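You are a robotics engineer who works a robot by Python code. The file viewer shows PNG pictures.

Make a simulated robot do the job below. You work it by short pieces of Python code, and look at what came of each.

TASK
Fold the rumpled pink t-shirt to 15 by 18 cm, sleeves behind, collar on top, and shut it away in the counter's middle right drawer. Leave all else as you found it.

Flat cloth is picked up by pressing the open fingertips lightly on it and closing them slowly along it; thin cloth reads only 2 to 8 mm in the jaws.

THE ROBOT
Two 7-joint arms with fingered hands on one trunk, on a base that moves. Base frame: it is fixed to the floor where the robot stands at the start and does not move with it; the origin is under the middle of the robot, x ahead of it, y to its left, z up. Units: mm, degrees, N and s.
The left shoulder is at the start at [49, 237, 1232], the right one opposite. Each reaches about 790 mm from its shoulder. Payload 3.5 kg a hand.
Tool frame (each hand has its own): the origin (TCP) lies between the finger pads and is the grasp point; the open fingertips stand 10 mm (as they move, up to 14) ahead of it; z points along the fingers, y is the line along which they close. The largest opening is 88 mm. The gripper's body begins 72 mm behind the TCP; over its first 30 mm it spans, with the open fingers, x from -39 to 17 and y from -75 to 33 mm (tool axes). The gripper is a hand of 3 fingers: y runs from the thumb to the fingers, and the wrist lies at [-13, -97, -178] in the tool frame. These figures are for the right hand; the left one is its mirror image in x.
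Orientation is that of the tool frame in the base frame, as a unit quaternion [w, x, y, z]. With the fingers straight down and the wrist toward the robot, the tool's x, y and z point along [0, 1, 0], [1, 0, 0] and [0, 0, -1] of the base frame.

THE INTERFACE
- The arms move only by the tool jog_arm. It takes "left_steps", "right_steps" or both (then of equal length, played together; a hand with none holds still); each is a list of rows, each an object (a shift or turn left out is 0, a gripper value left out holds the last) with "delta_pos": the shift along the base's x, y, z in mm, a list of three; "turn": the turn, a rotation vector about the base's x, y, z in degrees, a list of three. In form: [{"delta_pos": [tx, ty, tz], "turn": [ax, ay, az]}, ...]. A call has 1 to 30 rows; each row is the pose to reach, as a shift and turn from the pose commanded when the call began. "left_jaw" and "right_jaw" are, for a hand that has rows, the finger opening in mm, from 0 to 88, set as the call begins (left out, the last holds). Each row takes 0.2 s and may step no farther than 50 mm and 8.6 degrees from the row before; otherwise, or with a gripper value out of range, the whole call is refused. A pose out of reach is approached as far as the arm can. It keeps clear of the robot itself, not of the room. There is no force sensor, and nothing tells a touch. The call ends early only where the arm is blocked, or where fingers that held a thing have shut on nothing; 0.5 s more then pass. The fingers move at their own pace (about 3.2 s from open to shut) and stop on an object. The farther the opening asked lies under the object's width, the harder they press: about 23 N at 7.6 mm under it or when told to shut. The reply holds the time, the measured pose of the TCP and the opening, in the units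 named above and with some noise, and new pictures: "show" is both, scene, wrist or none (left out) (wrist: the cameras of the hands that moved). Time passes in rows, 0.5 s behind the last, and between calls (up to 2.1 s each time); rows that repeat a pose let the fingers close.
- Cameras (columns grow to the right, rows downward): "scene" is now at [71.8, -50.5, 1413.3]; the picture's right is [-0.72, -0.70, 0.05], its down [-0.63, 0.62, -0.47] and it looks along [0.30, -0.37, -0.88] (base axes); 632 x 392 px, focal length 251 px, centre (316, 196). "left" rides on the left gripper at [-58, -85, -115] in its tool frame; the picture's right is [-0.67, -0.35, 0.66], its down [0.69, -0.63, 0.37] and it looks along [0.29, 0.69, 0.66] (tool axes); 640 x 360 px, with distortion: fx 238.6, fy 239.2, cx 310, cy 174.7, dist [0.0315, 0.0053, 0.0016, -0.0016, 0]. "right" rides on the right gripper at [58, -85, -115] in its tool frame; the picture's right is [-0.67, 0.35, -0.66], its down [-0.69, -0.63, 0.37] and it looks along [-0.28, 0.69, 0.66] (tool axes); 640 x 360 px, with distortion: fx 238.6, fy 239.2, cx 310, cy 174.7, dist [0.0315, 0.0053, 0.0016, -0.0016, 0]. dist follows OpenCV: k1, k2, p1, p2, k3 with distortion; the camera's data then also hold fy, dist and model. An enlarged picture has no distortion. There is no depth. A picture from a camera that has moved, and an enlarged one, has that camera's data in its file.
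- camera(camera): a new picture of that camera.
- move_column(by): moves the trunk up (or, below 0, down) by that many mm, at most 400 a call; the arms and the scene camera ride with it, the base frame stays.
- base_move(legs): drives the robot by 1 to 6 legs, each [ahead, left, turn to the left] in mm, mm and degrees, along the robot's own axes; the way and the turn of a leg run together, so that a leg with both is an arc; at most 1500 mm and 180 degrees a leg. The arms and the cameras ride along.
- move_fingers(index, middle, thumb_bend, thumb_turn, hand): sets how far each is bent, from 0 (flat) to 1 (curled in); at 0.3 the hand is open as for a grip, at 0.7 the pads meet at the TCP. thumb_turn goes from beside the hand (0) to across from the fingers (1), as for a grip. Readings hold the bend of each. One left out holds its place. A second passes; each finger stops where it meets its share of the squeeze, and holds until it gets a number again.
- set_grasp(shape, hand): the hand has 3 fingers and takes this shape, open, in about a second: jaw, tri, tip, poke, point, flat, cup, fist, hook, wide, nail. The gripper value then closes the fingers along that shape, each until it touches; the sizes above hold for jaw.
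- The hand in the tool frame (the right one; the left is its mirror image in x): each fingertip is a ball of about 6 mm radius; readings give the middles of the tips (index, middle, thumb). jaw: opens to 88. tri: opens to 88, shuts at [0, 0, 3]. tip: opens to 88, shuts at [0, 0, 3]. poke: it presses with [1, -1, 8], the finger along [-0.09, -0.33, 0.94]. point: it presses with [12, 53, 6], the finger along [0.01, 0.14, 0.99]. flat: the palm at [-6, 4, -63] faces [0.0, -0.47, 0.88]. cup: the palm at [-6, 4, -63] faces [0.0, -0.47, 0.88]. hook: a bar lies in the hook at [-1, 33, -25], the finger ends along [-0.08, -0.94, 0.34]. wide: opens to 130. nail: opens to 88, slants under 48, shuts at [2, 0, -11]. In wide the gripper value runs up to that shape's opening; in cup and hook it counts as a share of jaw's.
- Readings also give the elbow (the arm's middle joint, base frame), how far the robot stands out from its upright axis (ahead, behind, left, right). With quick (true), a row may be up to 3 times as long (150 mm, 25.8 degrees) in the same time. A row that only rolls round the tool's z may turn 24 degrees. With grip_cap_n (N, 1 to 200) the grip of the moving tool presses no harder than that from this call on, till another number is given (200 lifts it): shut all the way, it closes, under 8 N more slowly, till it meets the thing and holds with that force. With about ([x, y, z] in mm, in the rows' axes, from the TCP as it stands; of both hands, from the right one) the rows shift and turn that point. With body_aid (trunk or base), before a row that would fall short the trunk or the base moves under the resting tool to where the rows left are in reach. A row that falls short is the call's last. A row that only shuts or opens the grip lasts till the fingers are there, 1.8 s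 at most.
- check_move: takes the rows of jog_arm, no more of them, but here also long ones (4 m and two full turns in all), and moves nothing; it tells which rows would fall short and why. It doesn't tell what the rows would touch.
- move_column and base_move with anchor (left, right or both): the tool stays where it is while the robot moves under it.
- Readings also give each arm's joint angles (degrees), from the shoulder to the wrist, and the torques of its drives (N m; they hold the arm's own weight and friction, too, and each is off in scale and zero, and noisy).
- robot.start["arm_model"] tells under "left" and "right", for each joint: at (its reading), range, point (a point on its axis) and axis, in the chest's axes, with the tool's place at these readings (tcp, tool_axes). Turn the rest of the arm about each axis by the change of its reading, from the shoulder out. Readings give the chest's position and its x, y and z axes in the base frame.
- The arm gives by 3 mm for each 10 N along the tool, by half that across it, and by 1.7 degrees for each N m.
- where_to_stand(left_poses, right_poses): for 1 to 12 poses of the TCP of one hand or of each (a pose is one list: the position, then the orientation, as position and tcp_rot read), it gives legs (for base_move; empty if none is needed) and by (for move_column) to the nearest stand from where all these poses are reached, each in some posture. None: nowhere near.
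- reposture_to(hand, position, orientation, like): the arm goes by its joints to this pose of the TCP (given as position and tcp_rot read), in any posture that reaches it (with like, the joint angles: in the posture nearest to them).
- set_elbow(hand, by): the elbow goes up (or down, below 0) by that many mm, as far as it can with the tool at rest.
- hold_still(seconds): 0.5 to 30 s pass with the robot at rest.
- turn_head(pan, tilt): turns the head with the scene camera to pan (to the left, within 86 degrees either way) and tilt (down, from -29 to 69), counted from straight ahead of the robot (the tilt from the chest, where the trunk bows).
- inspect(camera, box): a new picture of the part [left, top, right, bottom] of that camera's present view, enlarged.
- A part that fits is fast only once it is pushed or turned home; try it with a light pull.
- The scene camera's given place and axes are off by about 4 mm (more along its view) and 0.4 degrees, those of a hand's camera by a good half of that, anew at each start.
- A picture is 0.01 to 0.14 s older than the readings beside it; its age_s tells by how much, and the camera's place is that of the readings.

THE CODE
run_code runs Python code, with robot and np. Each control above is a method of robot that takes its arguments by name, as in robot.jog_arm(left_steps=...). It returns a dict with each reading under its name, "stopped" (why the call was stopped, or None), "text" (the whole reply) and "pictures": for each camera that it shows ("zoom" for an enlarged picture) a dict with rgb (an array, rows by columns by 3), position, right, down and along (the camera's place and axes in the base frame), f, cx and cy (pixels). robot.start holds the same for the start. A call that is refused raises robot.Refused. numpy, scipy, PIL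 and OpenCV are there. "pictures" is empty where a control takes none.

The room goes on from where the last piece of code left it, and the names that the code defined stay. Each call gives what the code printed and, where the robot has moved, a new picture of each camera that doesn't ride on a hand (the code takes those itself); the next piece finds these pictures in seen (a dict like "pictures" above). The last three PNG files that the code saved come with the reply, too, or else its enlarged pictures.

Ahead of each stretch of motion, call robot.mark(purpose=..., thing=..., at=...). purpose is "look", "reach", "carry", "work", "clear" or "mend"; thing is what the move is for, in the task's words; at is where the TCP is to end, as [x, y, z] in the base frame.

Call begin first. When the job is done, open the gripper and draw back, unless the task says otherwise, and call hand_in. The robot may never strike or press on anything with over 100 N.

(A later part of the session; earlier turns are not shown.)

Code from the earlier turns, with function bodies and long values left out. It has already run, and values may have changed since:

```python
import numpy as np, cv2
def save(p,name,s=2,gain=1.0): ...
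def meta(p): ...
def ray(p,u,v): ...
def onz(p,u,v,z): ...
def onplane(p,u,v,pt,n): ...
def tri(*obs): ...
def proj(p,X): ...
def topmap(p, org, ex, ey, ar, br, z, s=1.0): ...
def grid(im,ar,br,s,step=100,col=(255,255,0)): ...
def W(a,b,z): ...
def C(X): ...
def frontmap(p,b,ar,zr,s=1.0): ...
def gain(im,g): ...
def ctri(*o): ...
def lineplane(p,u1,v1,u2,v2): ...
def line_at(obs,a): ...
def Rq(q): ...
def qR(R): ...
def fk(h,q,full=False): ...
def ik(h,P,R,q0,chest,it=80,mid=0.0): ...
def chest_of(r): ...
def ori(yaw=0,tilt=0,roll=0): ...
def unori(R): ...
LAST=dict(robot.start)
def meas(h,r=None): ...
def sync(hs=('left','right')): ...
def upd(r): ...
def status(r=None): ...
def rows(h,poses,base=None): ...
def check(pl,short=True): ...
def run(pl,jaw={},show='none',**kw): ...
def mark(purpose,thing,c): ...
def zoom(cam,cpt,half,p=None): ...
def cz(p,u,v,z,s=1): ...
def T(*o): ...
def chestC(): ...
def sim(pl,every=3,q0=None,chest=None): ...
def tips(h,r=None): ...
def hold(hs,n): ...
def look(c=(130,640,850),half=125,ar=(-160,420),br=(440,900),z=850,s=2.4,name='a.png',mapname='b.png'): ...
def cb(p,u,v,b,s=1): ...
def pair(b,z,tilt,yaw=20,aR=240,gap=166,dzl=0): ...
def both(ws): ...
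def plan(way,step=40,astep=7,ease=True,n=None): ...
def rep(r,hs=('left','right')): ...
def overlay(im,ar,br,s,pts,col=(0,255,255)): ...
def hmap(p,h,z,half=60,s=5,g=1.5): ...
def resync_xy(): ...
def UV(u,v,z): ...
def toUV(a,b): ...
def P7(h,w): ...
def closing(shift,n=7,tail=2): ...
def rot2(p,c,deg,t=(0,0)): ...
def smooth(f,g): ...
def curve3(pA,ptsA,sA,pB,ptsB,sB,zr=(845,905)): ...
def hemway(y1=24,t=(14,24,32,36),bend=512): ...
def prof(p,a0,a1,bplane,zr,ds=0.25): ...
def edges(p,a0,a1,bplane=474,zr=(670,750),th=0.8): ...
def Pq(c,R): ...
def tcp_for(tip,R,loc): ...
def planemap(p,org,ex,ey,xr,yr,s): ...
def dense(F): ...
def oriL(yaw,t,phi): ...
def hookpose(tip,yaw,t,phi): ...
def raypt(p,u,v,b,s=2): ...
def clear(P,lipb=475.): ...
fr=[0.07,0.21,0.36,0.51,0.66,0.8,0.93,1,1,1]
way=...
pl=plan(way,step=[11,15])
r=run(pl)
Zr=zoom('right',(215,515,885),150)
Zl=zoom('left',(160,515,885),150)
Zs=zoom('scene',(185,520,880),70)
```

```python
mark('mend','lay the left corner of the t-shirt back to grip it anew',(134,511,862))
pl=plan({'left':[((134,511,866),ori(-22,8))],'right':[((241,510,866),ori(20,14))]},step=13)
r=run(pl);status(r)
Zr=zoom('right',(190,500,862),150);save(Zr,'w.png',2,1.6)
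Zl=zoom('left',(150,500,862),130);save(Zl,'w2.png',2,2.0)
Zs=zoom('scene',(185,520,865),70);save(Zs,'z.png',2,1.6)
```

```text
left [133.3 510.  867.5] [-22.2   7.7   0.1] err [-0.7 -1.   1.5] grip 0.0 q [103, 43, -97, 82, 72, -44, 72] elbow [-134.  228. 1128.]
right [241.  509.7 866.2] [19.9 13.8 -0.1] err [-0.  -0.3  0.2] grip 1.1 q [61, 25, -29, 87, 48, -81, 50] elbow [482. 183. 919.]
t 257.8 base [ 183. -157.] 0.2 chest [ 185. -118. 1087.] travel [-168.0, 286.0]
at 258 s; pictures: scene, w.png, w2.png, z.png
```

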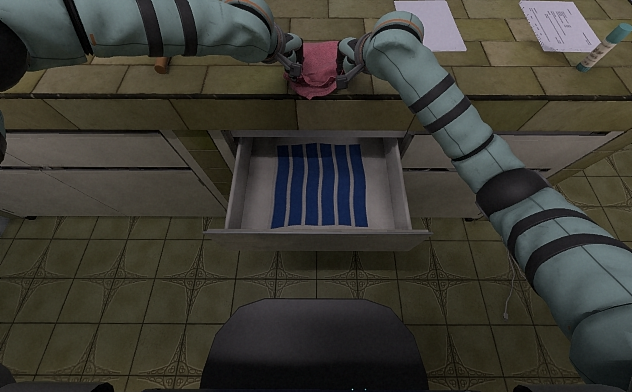

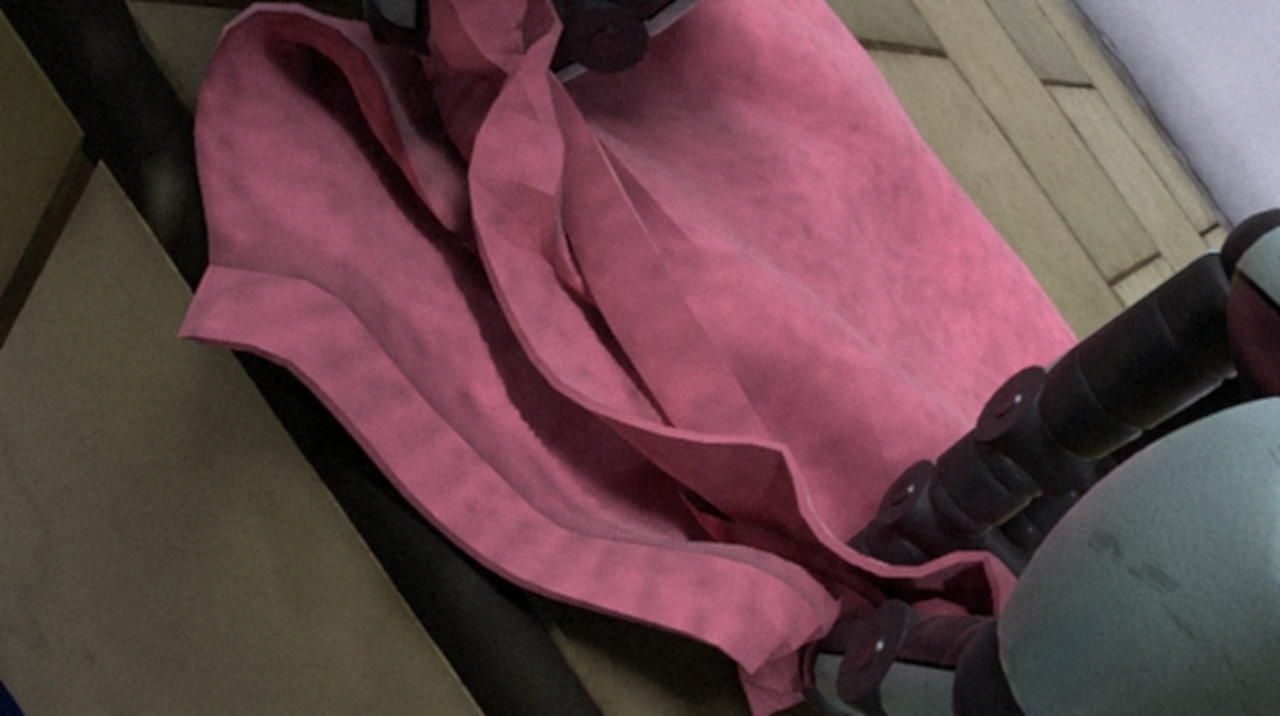

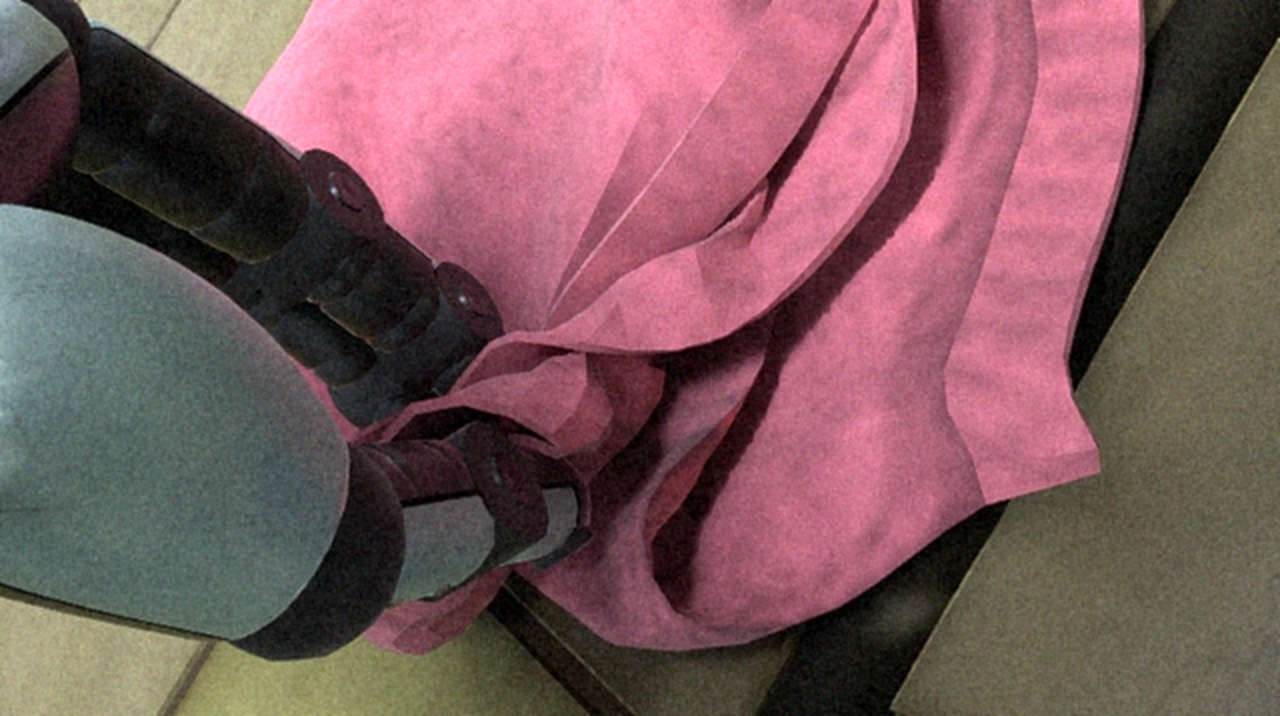

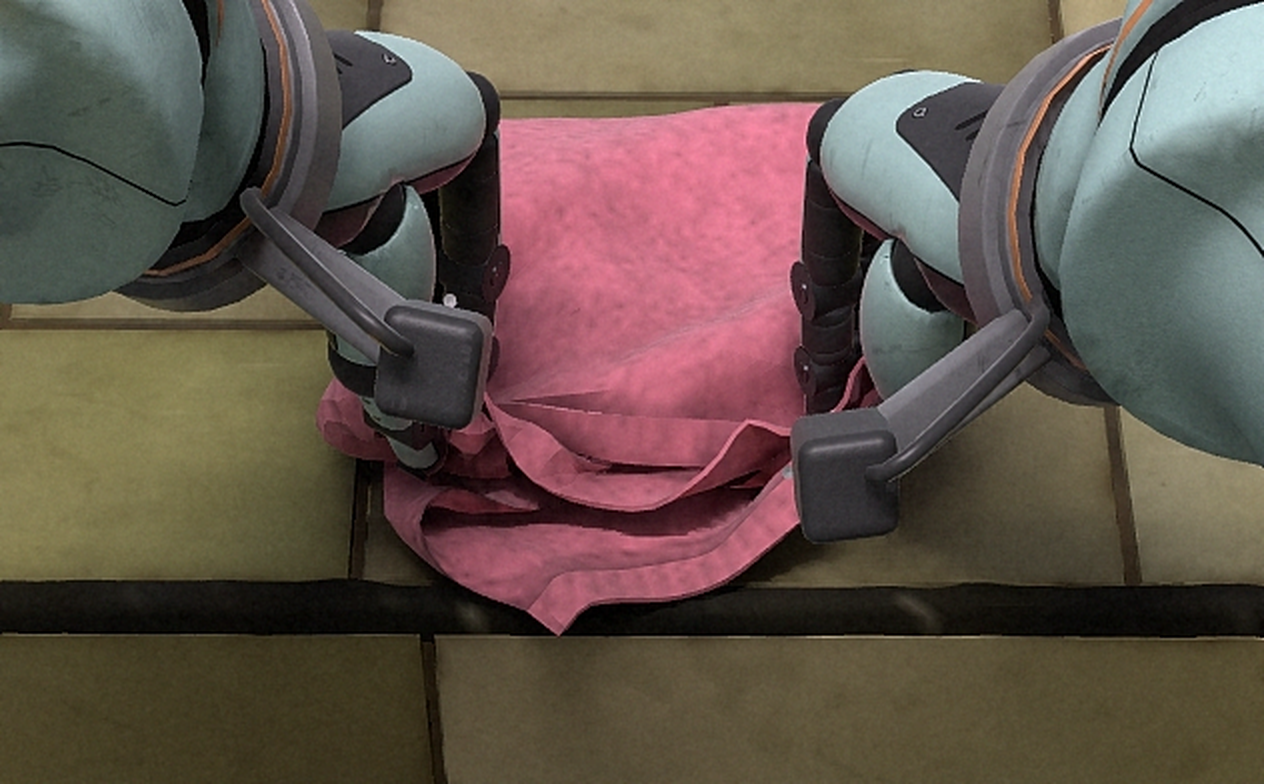

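```python
def byF(F,R,g): return (np.array(F,float)-R.apply([0,(g+12.5)/2,3]),R)
mark('mend','grip the left corner of the t-shirt anew',(140,455,852))
pl=plan({'left':[byF((145,510,861),ori(-22,5),0)]},step=6)
r=run(pl)
N=10;rowsL=[]
for k in range(1,N+1):
    g=min(56,(k-0.4)*5.7)
    rowsL.append(byF((145,510,861-4*min(1,k/6)),ori(-22,5-3*min(1,k/4)),g))
r=run({'left':rowsL},{'left':56});status(r);print(tips('left'))
Zr=zoom('right',(170,490,862),150);save(Zr,'w.png',2,1.6)
Zl=zoom('left',(145,485,858),130);save(Zl,'w2.png',2,2.0)
Zs=zoom('scene',(185,520,865),70);save(Zs,'z.png',2,1.6)
```

```text
left [132.  477.9 860.6] [-22.2   2.    0.1] err [-0.3 -0.8  1.8] grip 55.9 q [105, 44, -98, 87, 78, -49, 72] elbow [-138.  226. 1137.]
right [240.9 509.8 866.2] [19.9 13.8 -0.1] err [-0.1 -0.2  0.2] grip 1.1 q [61, 25, -29, 87, 48, -81, 50] elbow [482. 183. 919.]
t 261.4 base [ 183. -157.] 0.2 chest [ 185. -118. 1087.] travel [-168.0, 286.0]
[[149.2 506.9 858.4]
 [136.1 513.3 858.9]
 [118.9 446.  856.6]]
at 261 s; pictures: scene, w.png, w2.png, z.png
```

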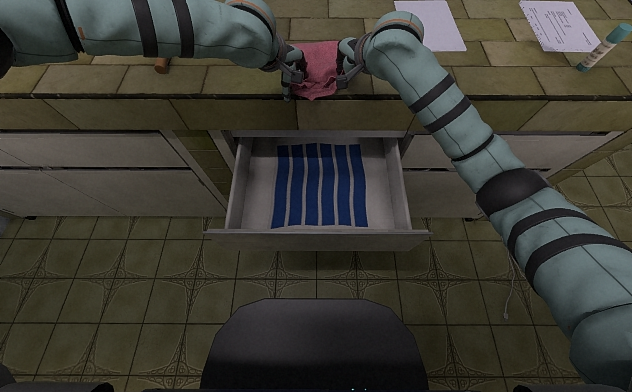

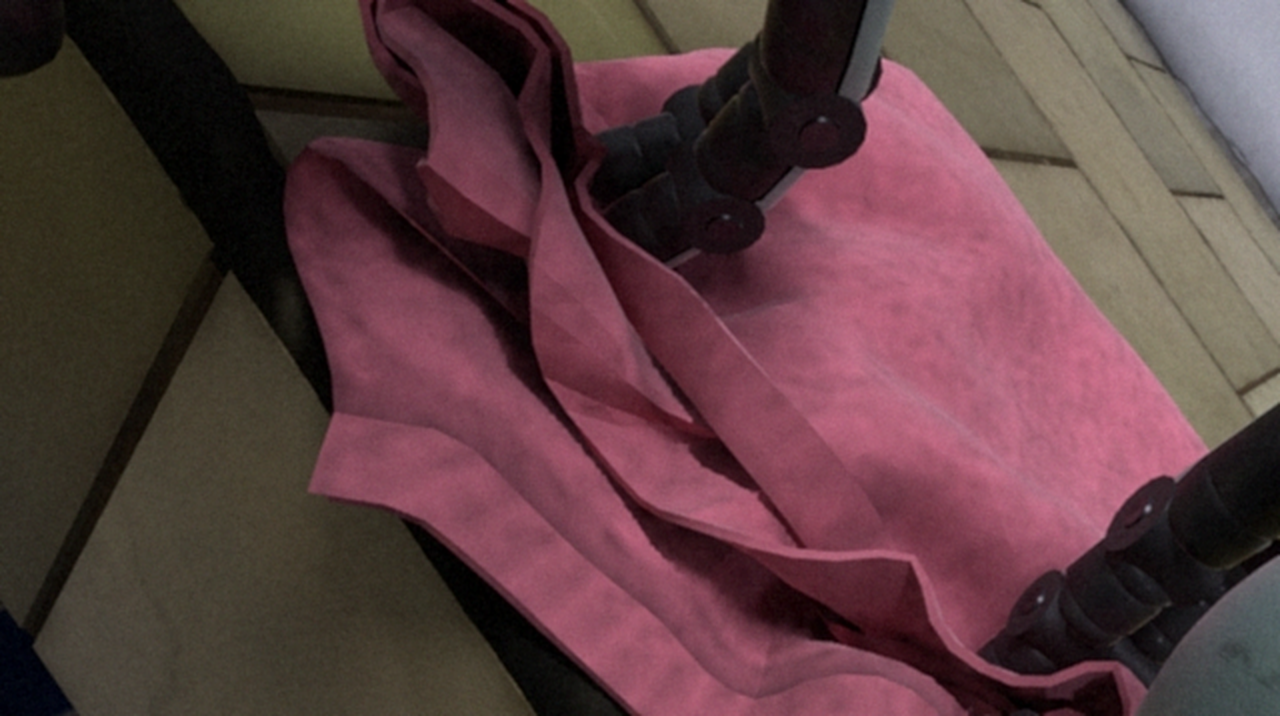

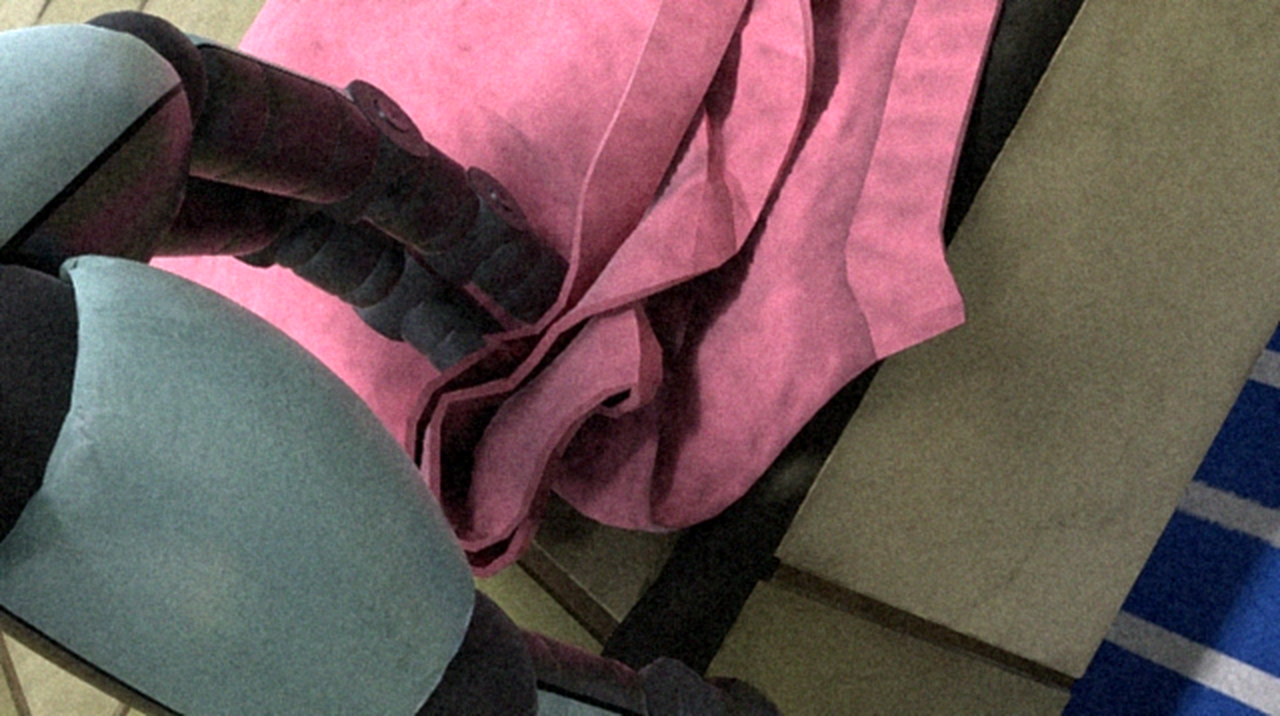

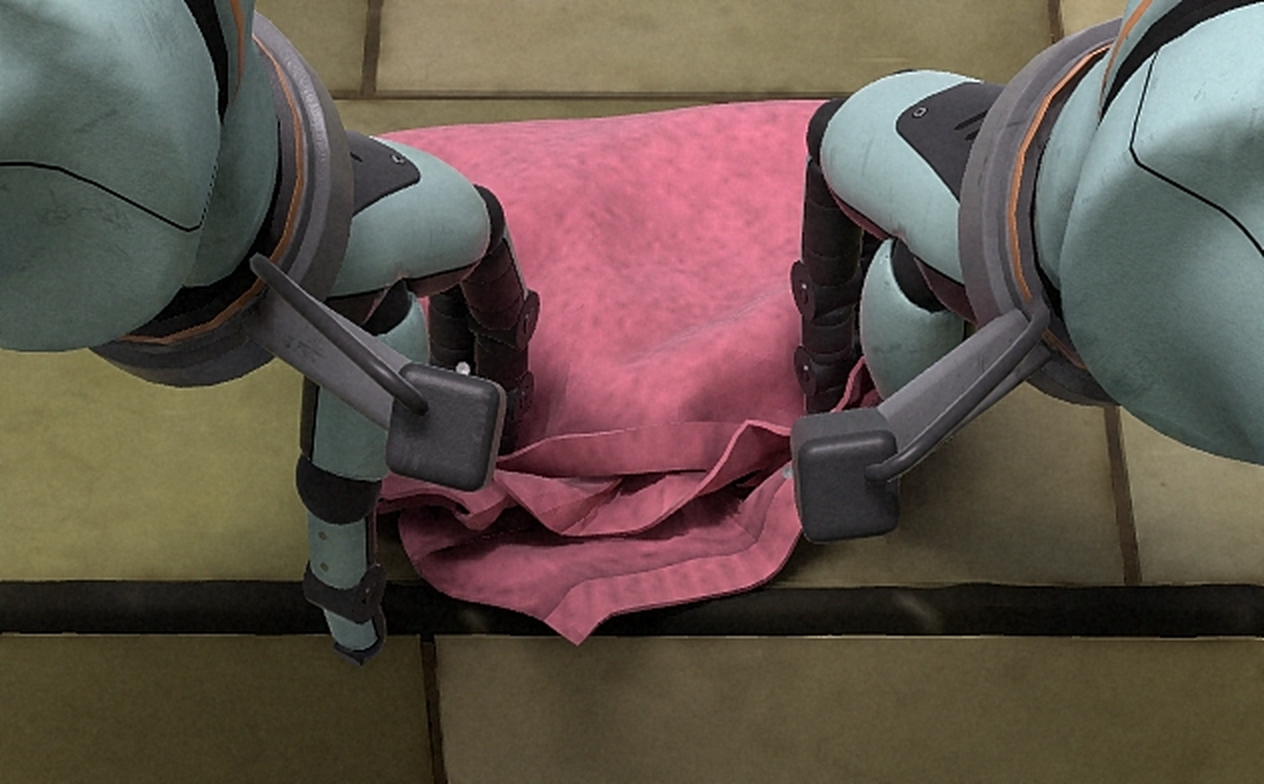

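```python
N=10;rl=[];rr=[]
for k in range(1,N+1):
    u=k/N;u=u*u*(3-2*u)*0.5+u*0.5
    rl.append(byF((145,510-36*u,856.6),ori(-22,2+48*u),56))
    rr.append((np.array([241+1*u,510-34*u,866.]),ori(20,14+4*u)))
pl={'left':rl,'right':rr}
print([(p_+R_.apply([0,-34.2,3]))[1:].round(0).tolist() for p_,R_ in rl])
sim({'left':rl},3)
mark('mend','slide the t-shirt to the counter edge for the left thumb',tuple(rl[-1][0]))
if check(pl):
    r=run(pl);status(r);print(tips('left'))
    Zr=zoom('right',(160,455,850),150);save(Zr,'w.png',2,1.6)
    Zl=zoom('left',(145,450,845),130);save(Zl,'w2.png',2,2.0)
    Zs=zoom('scene',(185,490,865),70);save(Zs,'z.png',2,1.6)
```

```text
[[444.0, 851.0], [442.0, 846.0], [439.0, 840.0], [437.0, 833.0], [435.0, 827.0], [434.0, 820.0], [433.0, 815.0], [433.0, 810.0], [433.0, 807.0], [433.0, 804.0]]
left 0 [132. 476. 857.] [-22.   5.  -0.] e0 [102, 45, -96, 89, 70, -49, 78] elb [-147.  228. 1123.] wr [  78.  377. 1025.]
left 3 [133. 466. 848.] [-22.  20.   0.] e0 [88, 49, -86, 101, 37, -54, 97] elb [-184.  213. 1068.] wr [ 64. 330. 981.]
left 6 [134. 456. 838.] [-22.  38.   0.] e0 [70, 48, -75, 105, 4, -58, 107] elb [-205.  181.  986.] wr [ 53. 289. 920.]
left 9 [136. 451. 832.] [-22.  50.   0.] e0 [57, 44, -67, 103, -22, -55, 113] elb [-204.  149.  929.] wr [ 50. 272. 872.]
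10 rows: every row is in reach
left [134.8 449.2 833.5] [-22.5  49.8   0.4] err [-1.1 -2.2  1.2] grip 55.9 q [67, 47, -80, 104, -19, -62, 126] elbow [-204.  171.  974.]
right [241.7 476.  866.8] [19.8 17.5  0. ] err [-0.3  0.   0.8] grip 1.1 q [55, 26, -29, 98, 44, -82, 54] elbow [497. 160. 897.]
t 264.0 base [ 183. -157.] 0.2 chest [ 184. -119. 1088.] travel [-168.0, 286.0]
[[148.3 468.9 857.1]
 [135.2 475.3 857.8]
 [126.9 430.5 805.2]]
at 264 s; pictures: scene, w.png, w2.png, z.png
```

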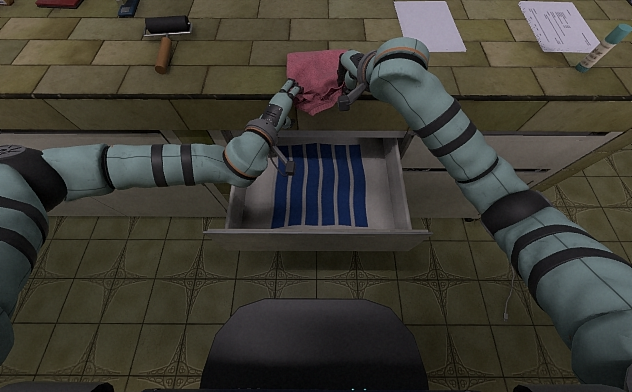

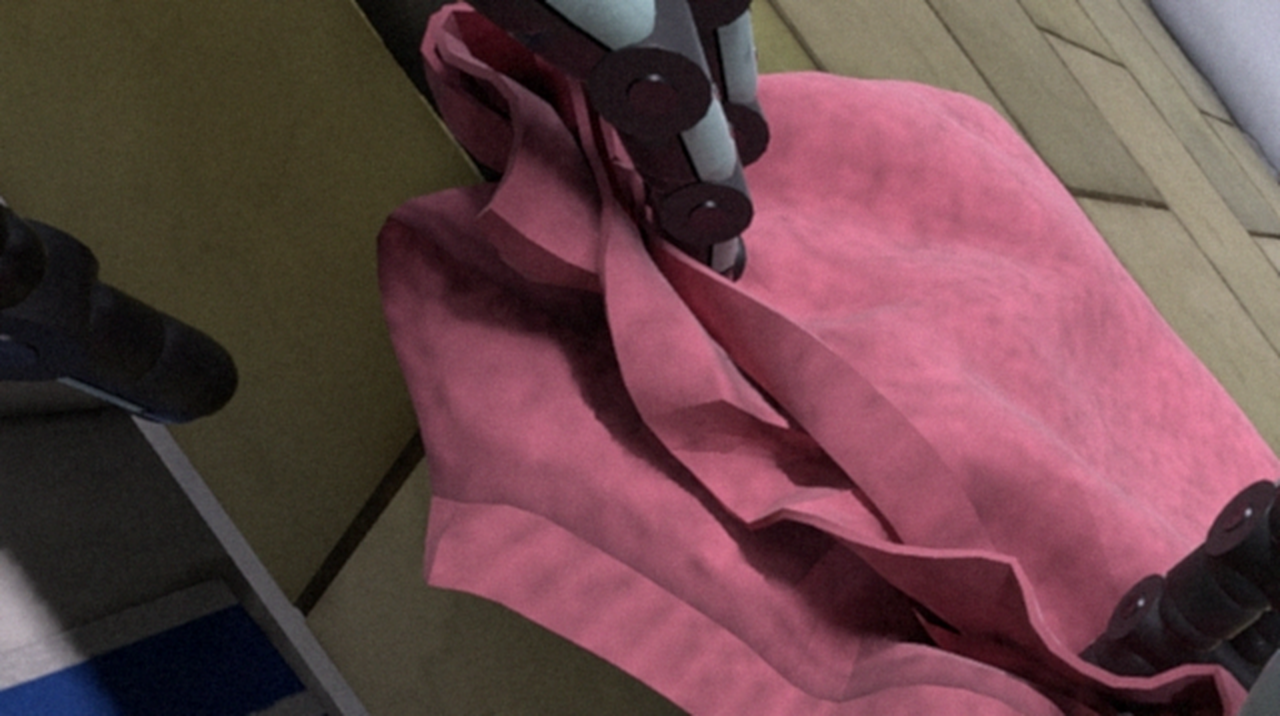

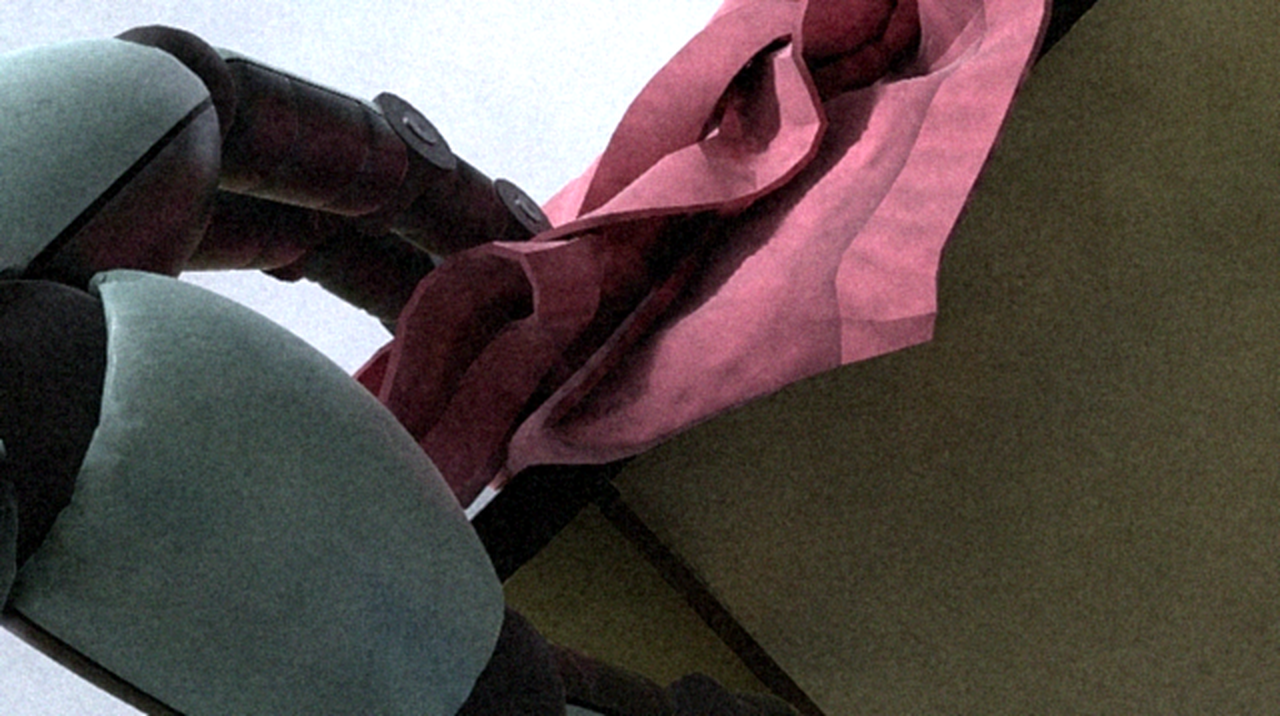

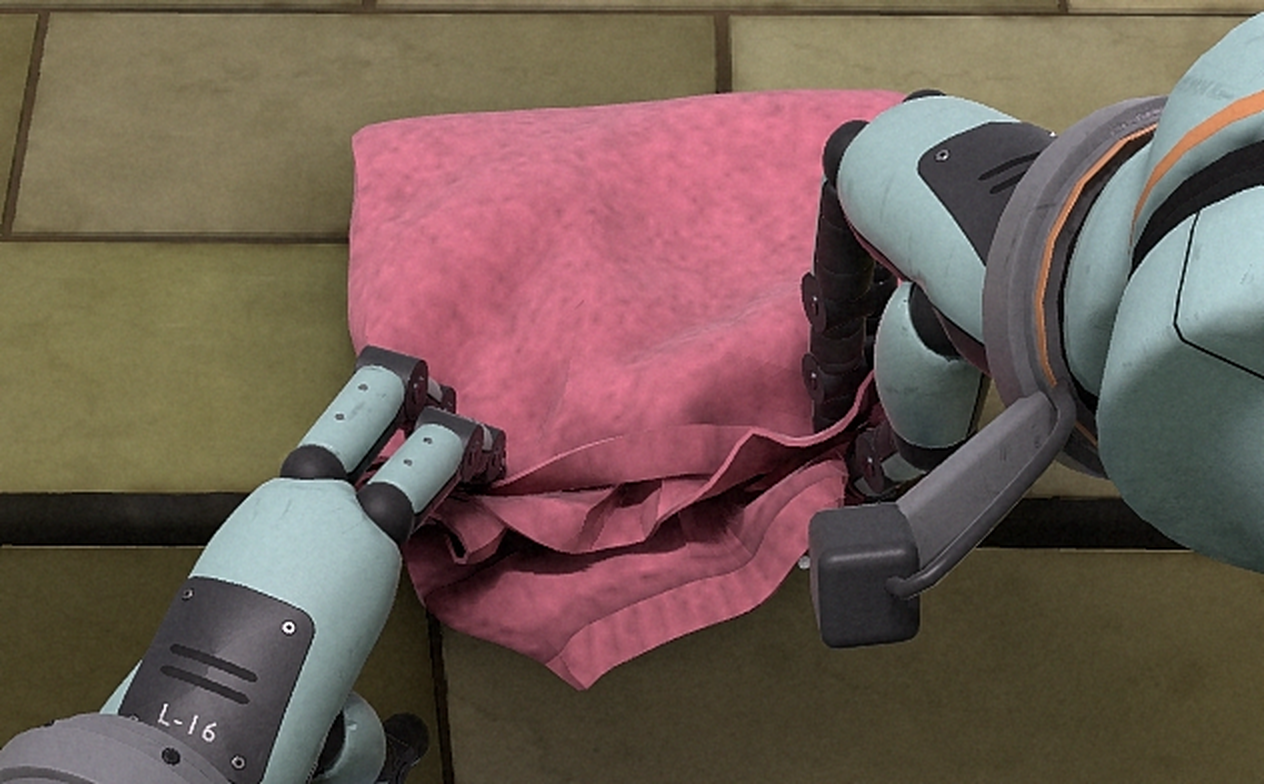

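```python
rl=[];rr=[]
for k in range(1,14):
    g=max(0,56-(k-0.5)*5.4);u=min(1,k/8)
    rl.append(byF((146,474-9*u,856.6),ori(-22,50+6*u),g))
    rr.append((np.array([242,476-7*u,866.]),ori(20,18)))
print([(p_+R_.apply([0,-(max(0,56-(k+0.5)*5.4)+12.5)/2,3])).round(0).tolist() for k,(p_,R_) in enumerate(rl)])
pl={'left':rl,'right':rr}
mark('mend','pinch the left shoulder and hem of the t-shirt',tuple(rl[-1][0]))
if check(pl):
    r=run(pl,{'left':0});status(r);print(LAST['left_fingertips'],LAST['right_fingertips'])
    Zr=zoom('right',(160,455,850),130);save(Zr,'w.png',2,1.6)
    Zl=zoom('left',(145,455,852),110);save(Zl,'w2.png',2,2.0)
```

```text
[[130.0, 434.0, 806.0], [132.0, 437.0, 809.0], [133.0, 439.0, 813.0], [135.0, 442.0, 817.0], [136.0, 444.0, 821.0], [138.0, 446.0, 825.0], [139.0, 448.0, 829.0], [140.0, 450.0, 833.0], [141.0, 453.0, 838.0], [142.0, 456.0, 842.0], [143.0, 459.0, 846.0], [143.0, 459.0, 846.0], [143.0, 459.0, 846.0]]
13 rows: every row is in reach
left [142.6 457.8 855.5] [-22.2  55.9   0.2] err [-1.2 -1.6  2.4] grip 0.0 q [66, 45, -78, 103, -26, -64, 129] elbow [-198.  170.  966.]
right [241.5 469.1 866.6] [19.8 17.5  0. ] err [-0.5  0.1  0.6] grip 1.1 q [54, 26, -29, 100, 44, -83, 55] elbow [498. 157. 893.]
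t 267.1 base [ 183. -157.] 0.2 chest [ 184. -119. 1088.] travel [-168.0, 286.0]
[[-6.2, 5.2, 4.0], [7.6, 5.8, 4.8], [-0.5, -11.0, 3.3]] [[4.8, 4.7, 3.7], [-7.3, 7.2, 2.7], [0.6, -10.3, 2.9]]
at 267 s; pictures: scene, w.png, w2.png
```

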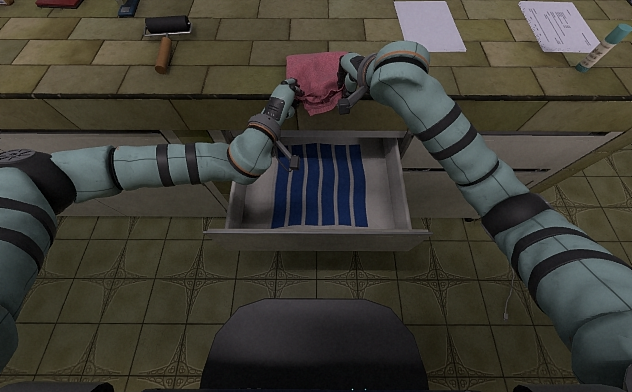

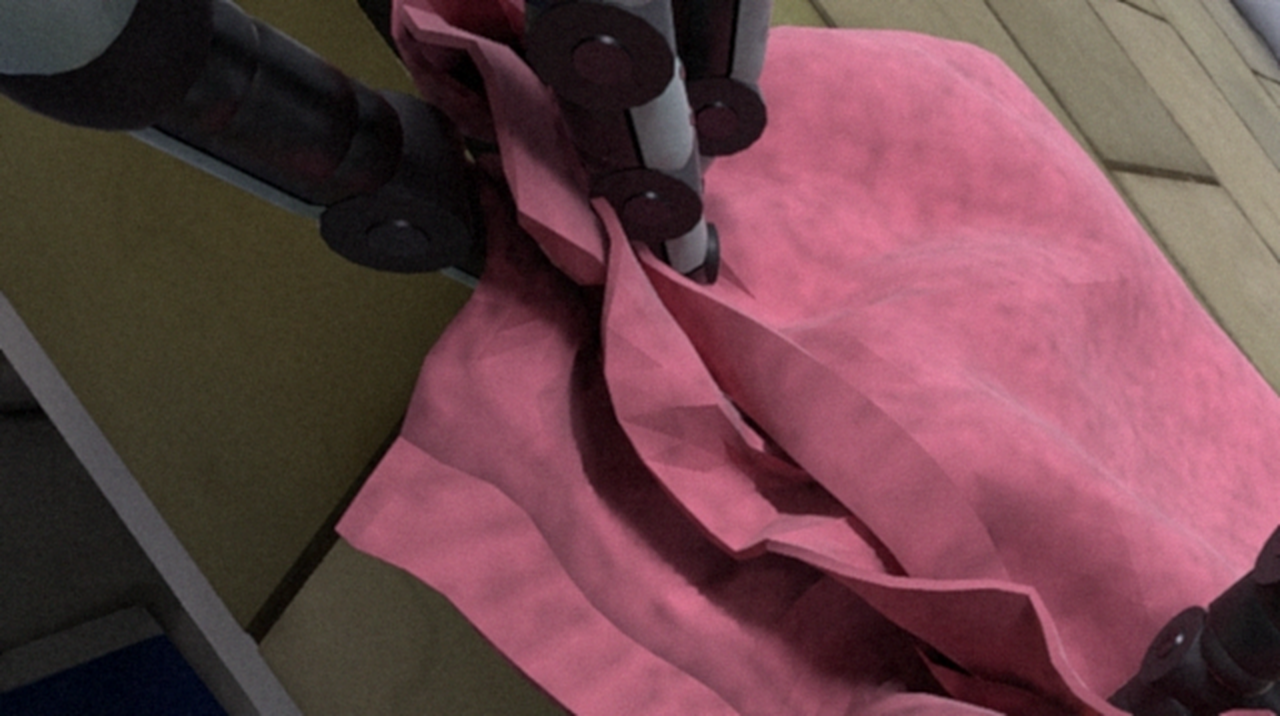

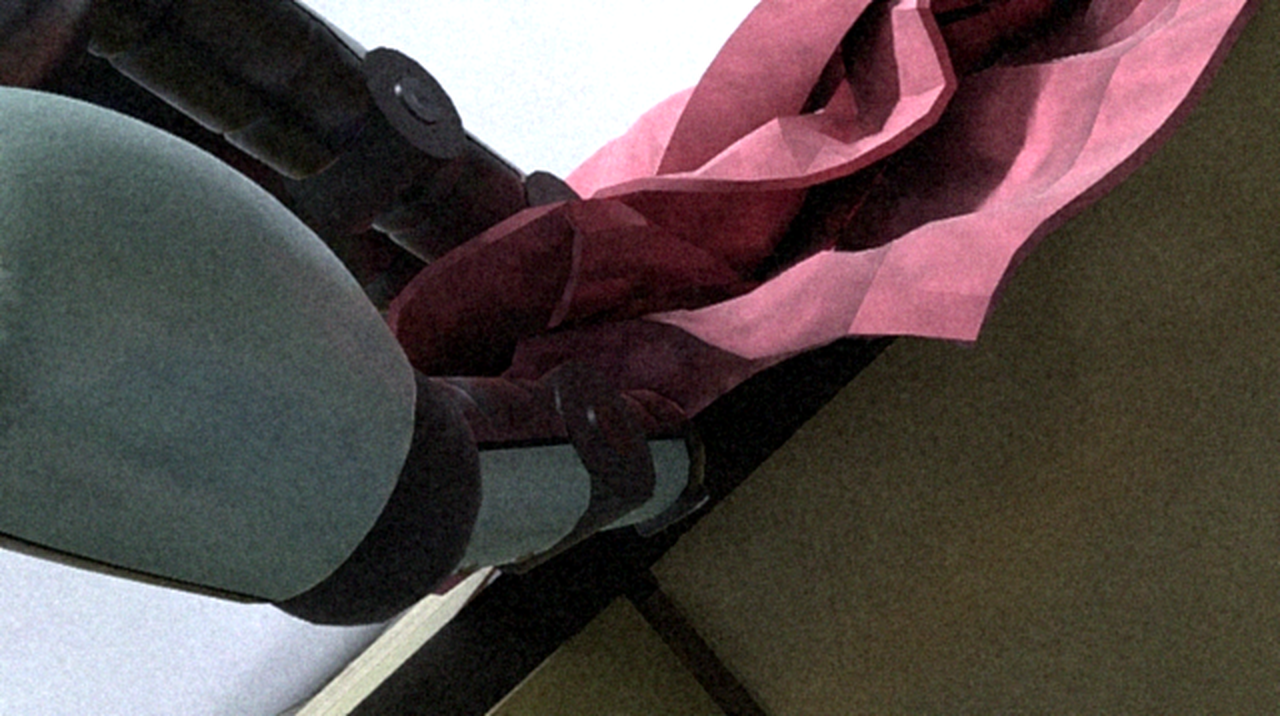

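```python
way={'left':[((142,455,872),ori(-22,52)),((136,456,905),ori(-22,36)),((133,454,935),ori(-22,22))],
     'right':[((242,467,880),ori(20,18)),((242,464,908),ori(20,16)),((242,460,935),ori(20,14))]}
pl=plan(way,step=[11,16,16],astep=7.5)
mark('carry','folded t-shirt into the middle right drawer',(243,420,566))
if check(pl):
    r=run(pl);status(r);print(LAST['left_fingertips'],LAST['right_fingertips'])
    Zr=zoom('right',(195,465,905),170);save(Zr,'w.png',2,1.7)
    Zl=zoom('left',(175,465,905),170);save(Zl,'w2.png',2,2.0)
    Zs=zoom('scene',(185,480,900),75);save(Zs,'z.png',2,1.7)
```

```text
7 rows: every row is in reach
left [132.2 452.4 936.3] [-22.5  22.2   0.1] err [-0.8 -1.6  1.3] grip 0.0 q [99, 56, -85, 110, 48, -59, 96] elbow [-199.  200. 1129.]
right [242.2 460.  935.6] [19.8 13.8 -0.2] err [0.2 0.  0.6] grip 1.1 q [62, 27, -26, 103, 58, -101, 62] elbow [492. 187. 930.]
t 269.0 base [ 183. -157.] 0.2 chest [ 184. -118. 1086.] travel [-168.0, 286.0]
[[-5.9, 4.3, 4.1], [8.1, 5.3, 3.9], [-0.5, -11.0, 3.3]] [[4.8, 4.7, 3.7], [-7.3, 7.2, 2.7], [0.6, -10.3, 2.9]]
at 271 s; pictures: scene, w.png, w2.png, z.png
```

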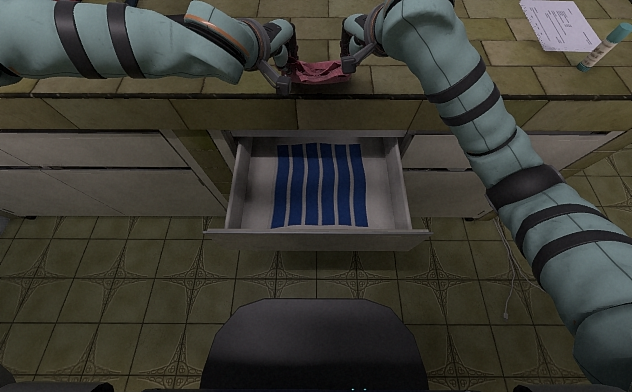

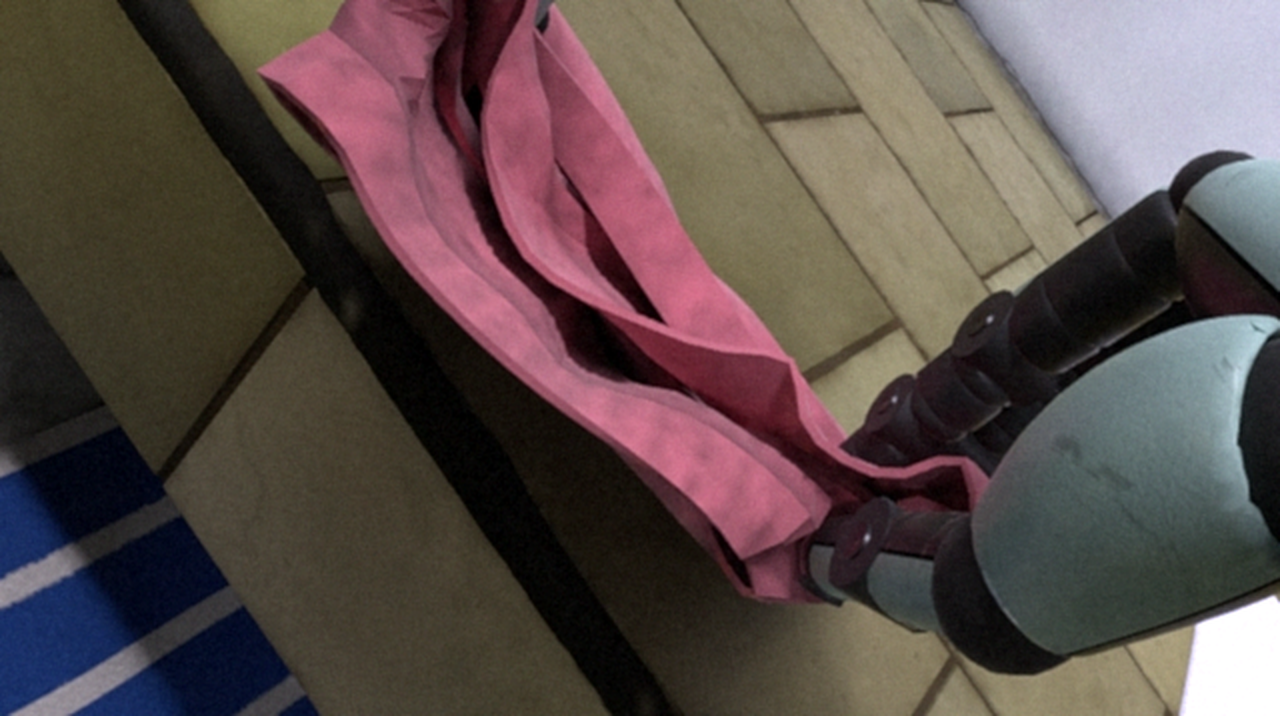

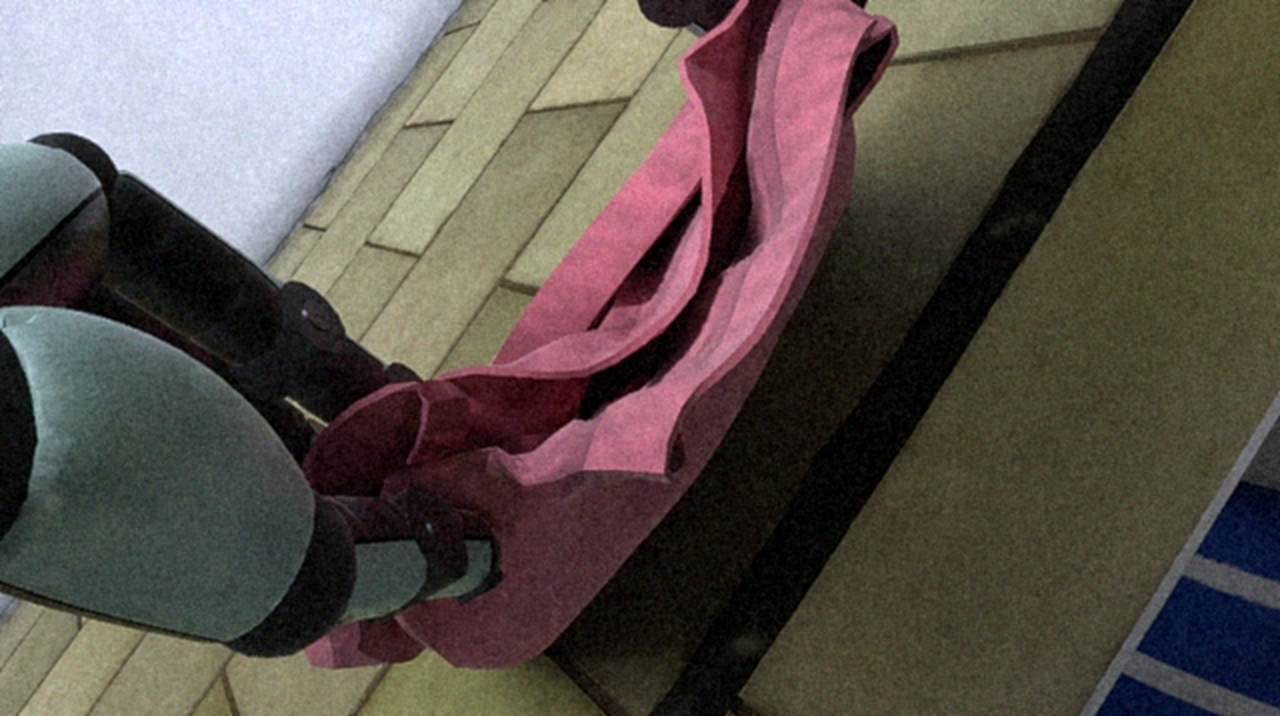

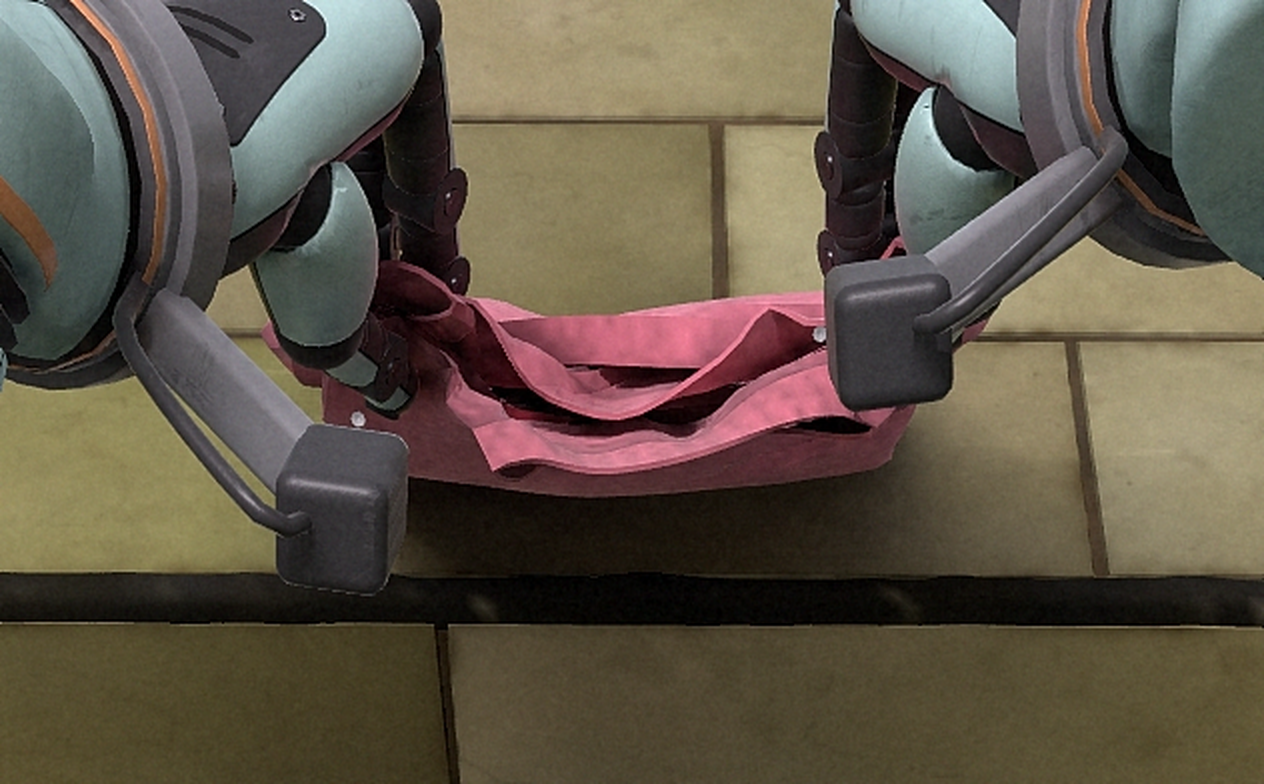

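```python
wp=[((440,968),12),((400,975),9),((355,915),6),((318,800),2),((302,715),0)]
way={'left':[((131,b-2,z),ori(-22,t+(4 if i==0 else 0))) for i,((b,z),t) in enumerate(wp)],
     'right':[((243,b,z),ori(22,t)) for (b,z),t in wp]}
pl=plan(way,step=[18,20,26,30,24])
sim(pl,4)
if check(pl):
    r=run(pl);status(r);print(LAST['left_fingertips'],LAST['right_fingertips'])
    Zr=zoom('right',(195,305,660),190);save(Zr,'w.png',2,1.7)
    Zl=zoom('left',(175,305,660),190);save(Zl,'w2.png',2,2.0)
    Zs=zoom('scene',(185,310,650),75);save(Zs,'z.png',2,1.7)
```

```text
left 0 [132. 453. 944.] [-22.  21.   0.] e0 [100, 56, -84, 109, 52, -60, 94] elb [-197.  205. 1131.] wr [  63.  315. 1075.]
left 4 [131. 395. 975.] [-22.   9.   0.] e0 [107, 58, -82, 115, 78, -71, 90] elb [-198.  197. 1169.] wr [  73.  285. 1135.]
left 8 [131. 339. 881.] [-22.   5.   0.] e0 [95, 55, -84, 124, 67, -77, 102] elb [-201.  205. 1111.] wr [  78.  241. 1050.]
left 12 [131. 309. 769.] [-22.   1.   0.] e0 [79, 48, -85, 120, 52, -79, 104] elb [-195.  199. 1021.] wr [ 81. 220. 945.]
left 15 [131. 300. 715.] [-22.   0.   0.] e0 [70, 45, -84, 115, 45, -77, 101] elb [-191.  184.  974.] wr [ 83. 215. 893.]
right 0 [242. 458. 944.] [20. 14. -0.] e0 [63, 28, -26, 103, 60, -102, 62] elb [494. 193. 934.] wr [ 301.  335. 1094.]
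right 4 [243. 397. 975.] [22.  9.  0.] e0 [68, 35, -29, 114, 78, -116, 79] elb [520. 203. 970.] wr [ 301.  287. 1135.]
right 8 [243. 341. 881.] [22.  5. -0.] e0 [59, 40, -41, 124, 70, -110, 85] elb [550. 170. 936.] wr [ 296.  242. 1050.]
right 12 [243. 311. 769.] [22.  1.  0.] e0 [48, 38, -50, 121, 52, -97, 81] elb [558. 127. 889.] wr [292. 222. 945.]
right 15 [243. 302. 715.] [22.  0.  0.] e0 [43, 37, -54, 115, 44, -89, 78] elb [556. 108. 872.] wr [291. 217. 893.]
16 rows: every row is in reach
left [129.9 298.2 715.7] [-22.3  -0.1  -0.1] err [-1.1 -1.8  0.7] grip 0.0 q [83, 45, -100, 116, 43, -70, 112] elbow [-173.  207. 1029.]
right [242.4 301.3 714.8] [21.8 -0.1 -0.1] err [-0.6 -0.7 -0.2] grip 0.0 q [35, 29, -44, 115, 42, -93, 68] elbow [533.  71. 837.]
t 275.0 base [ 183. -157.] 0.2 chest [ 184. -119. 1087.] travel [-168.0, 286.0]
[[-5.1, 2.9, 3.9], [11.4, 3.9, 4.5], [0.5, -11.3, 4.3]] [[4.8, 3.7, 4.4], [-6.3, 6.8, 3.7], [0.8, -11.5, 2.3]]
at 275 s; pictures: scene, w.png, w2.png, z.png
```

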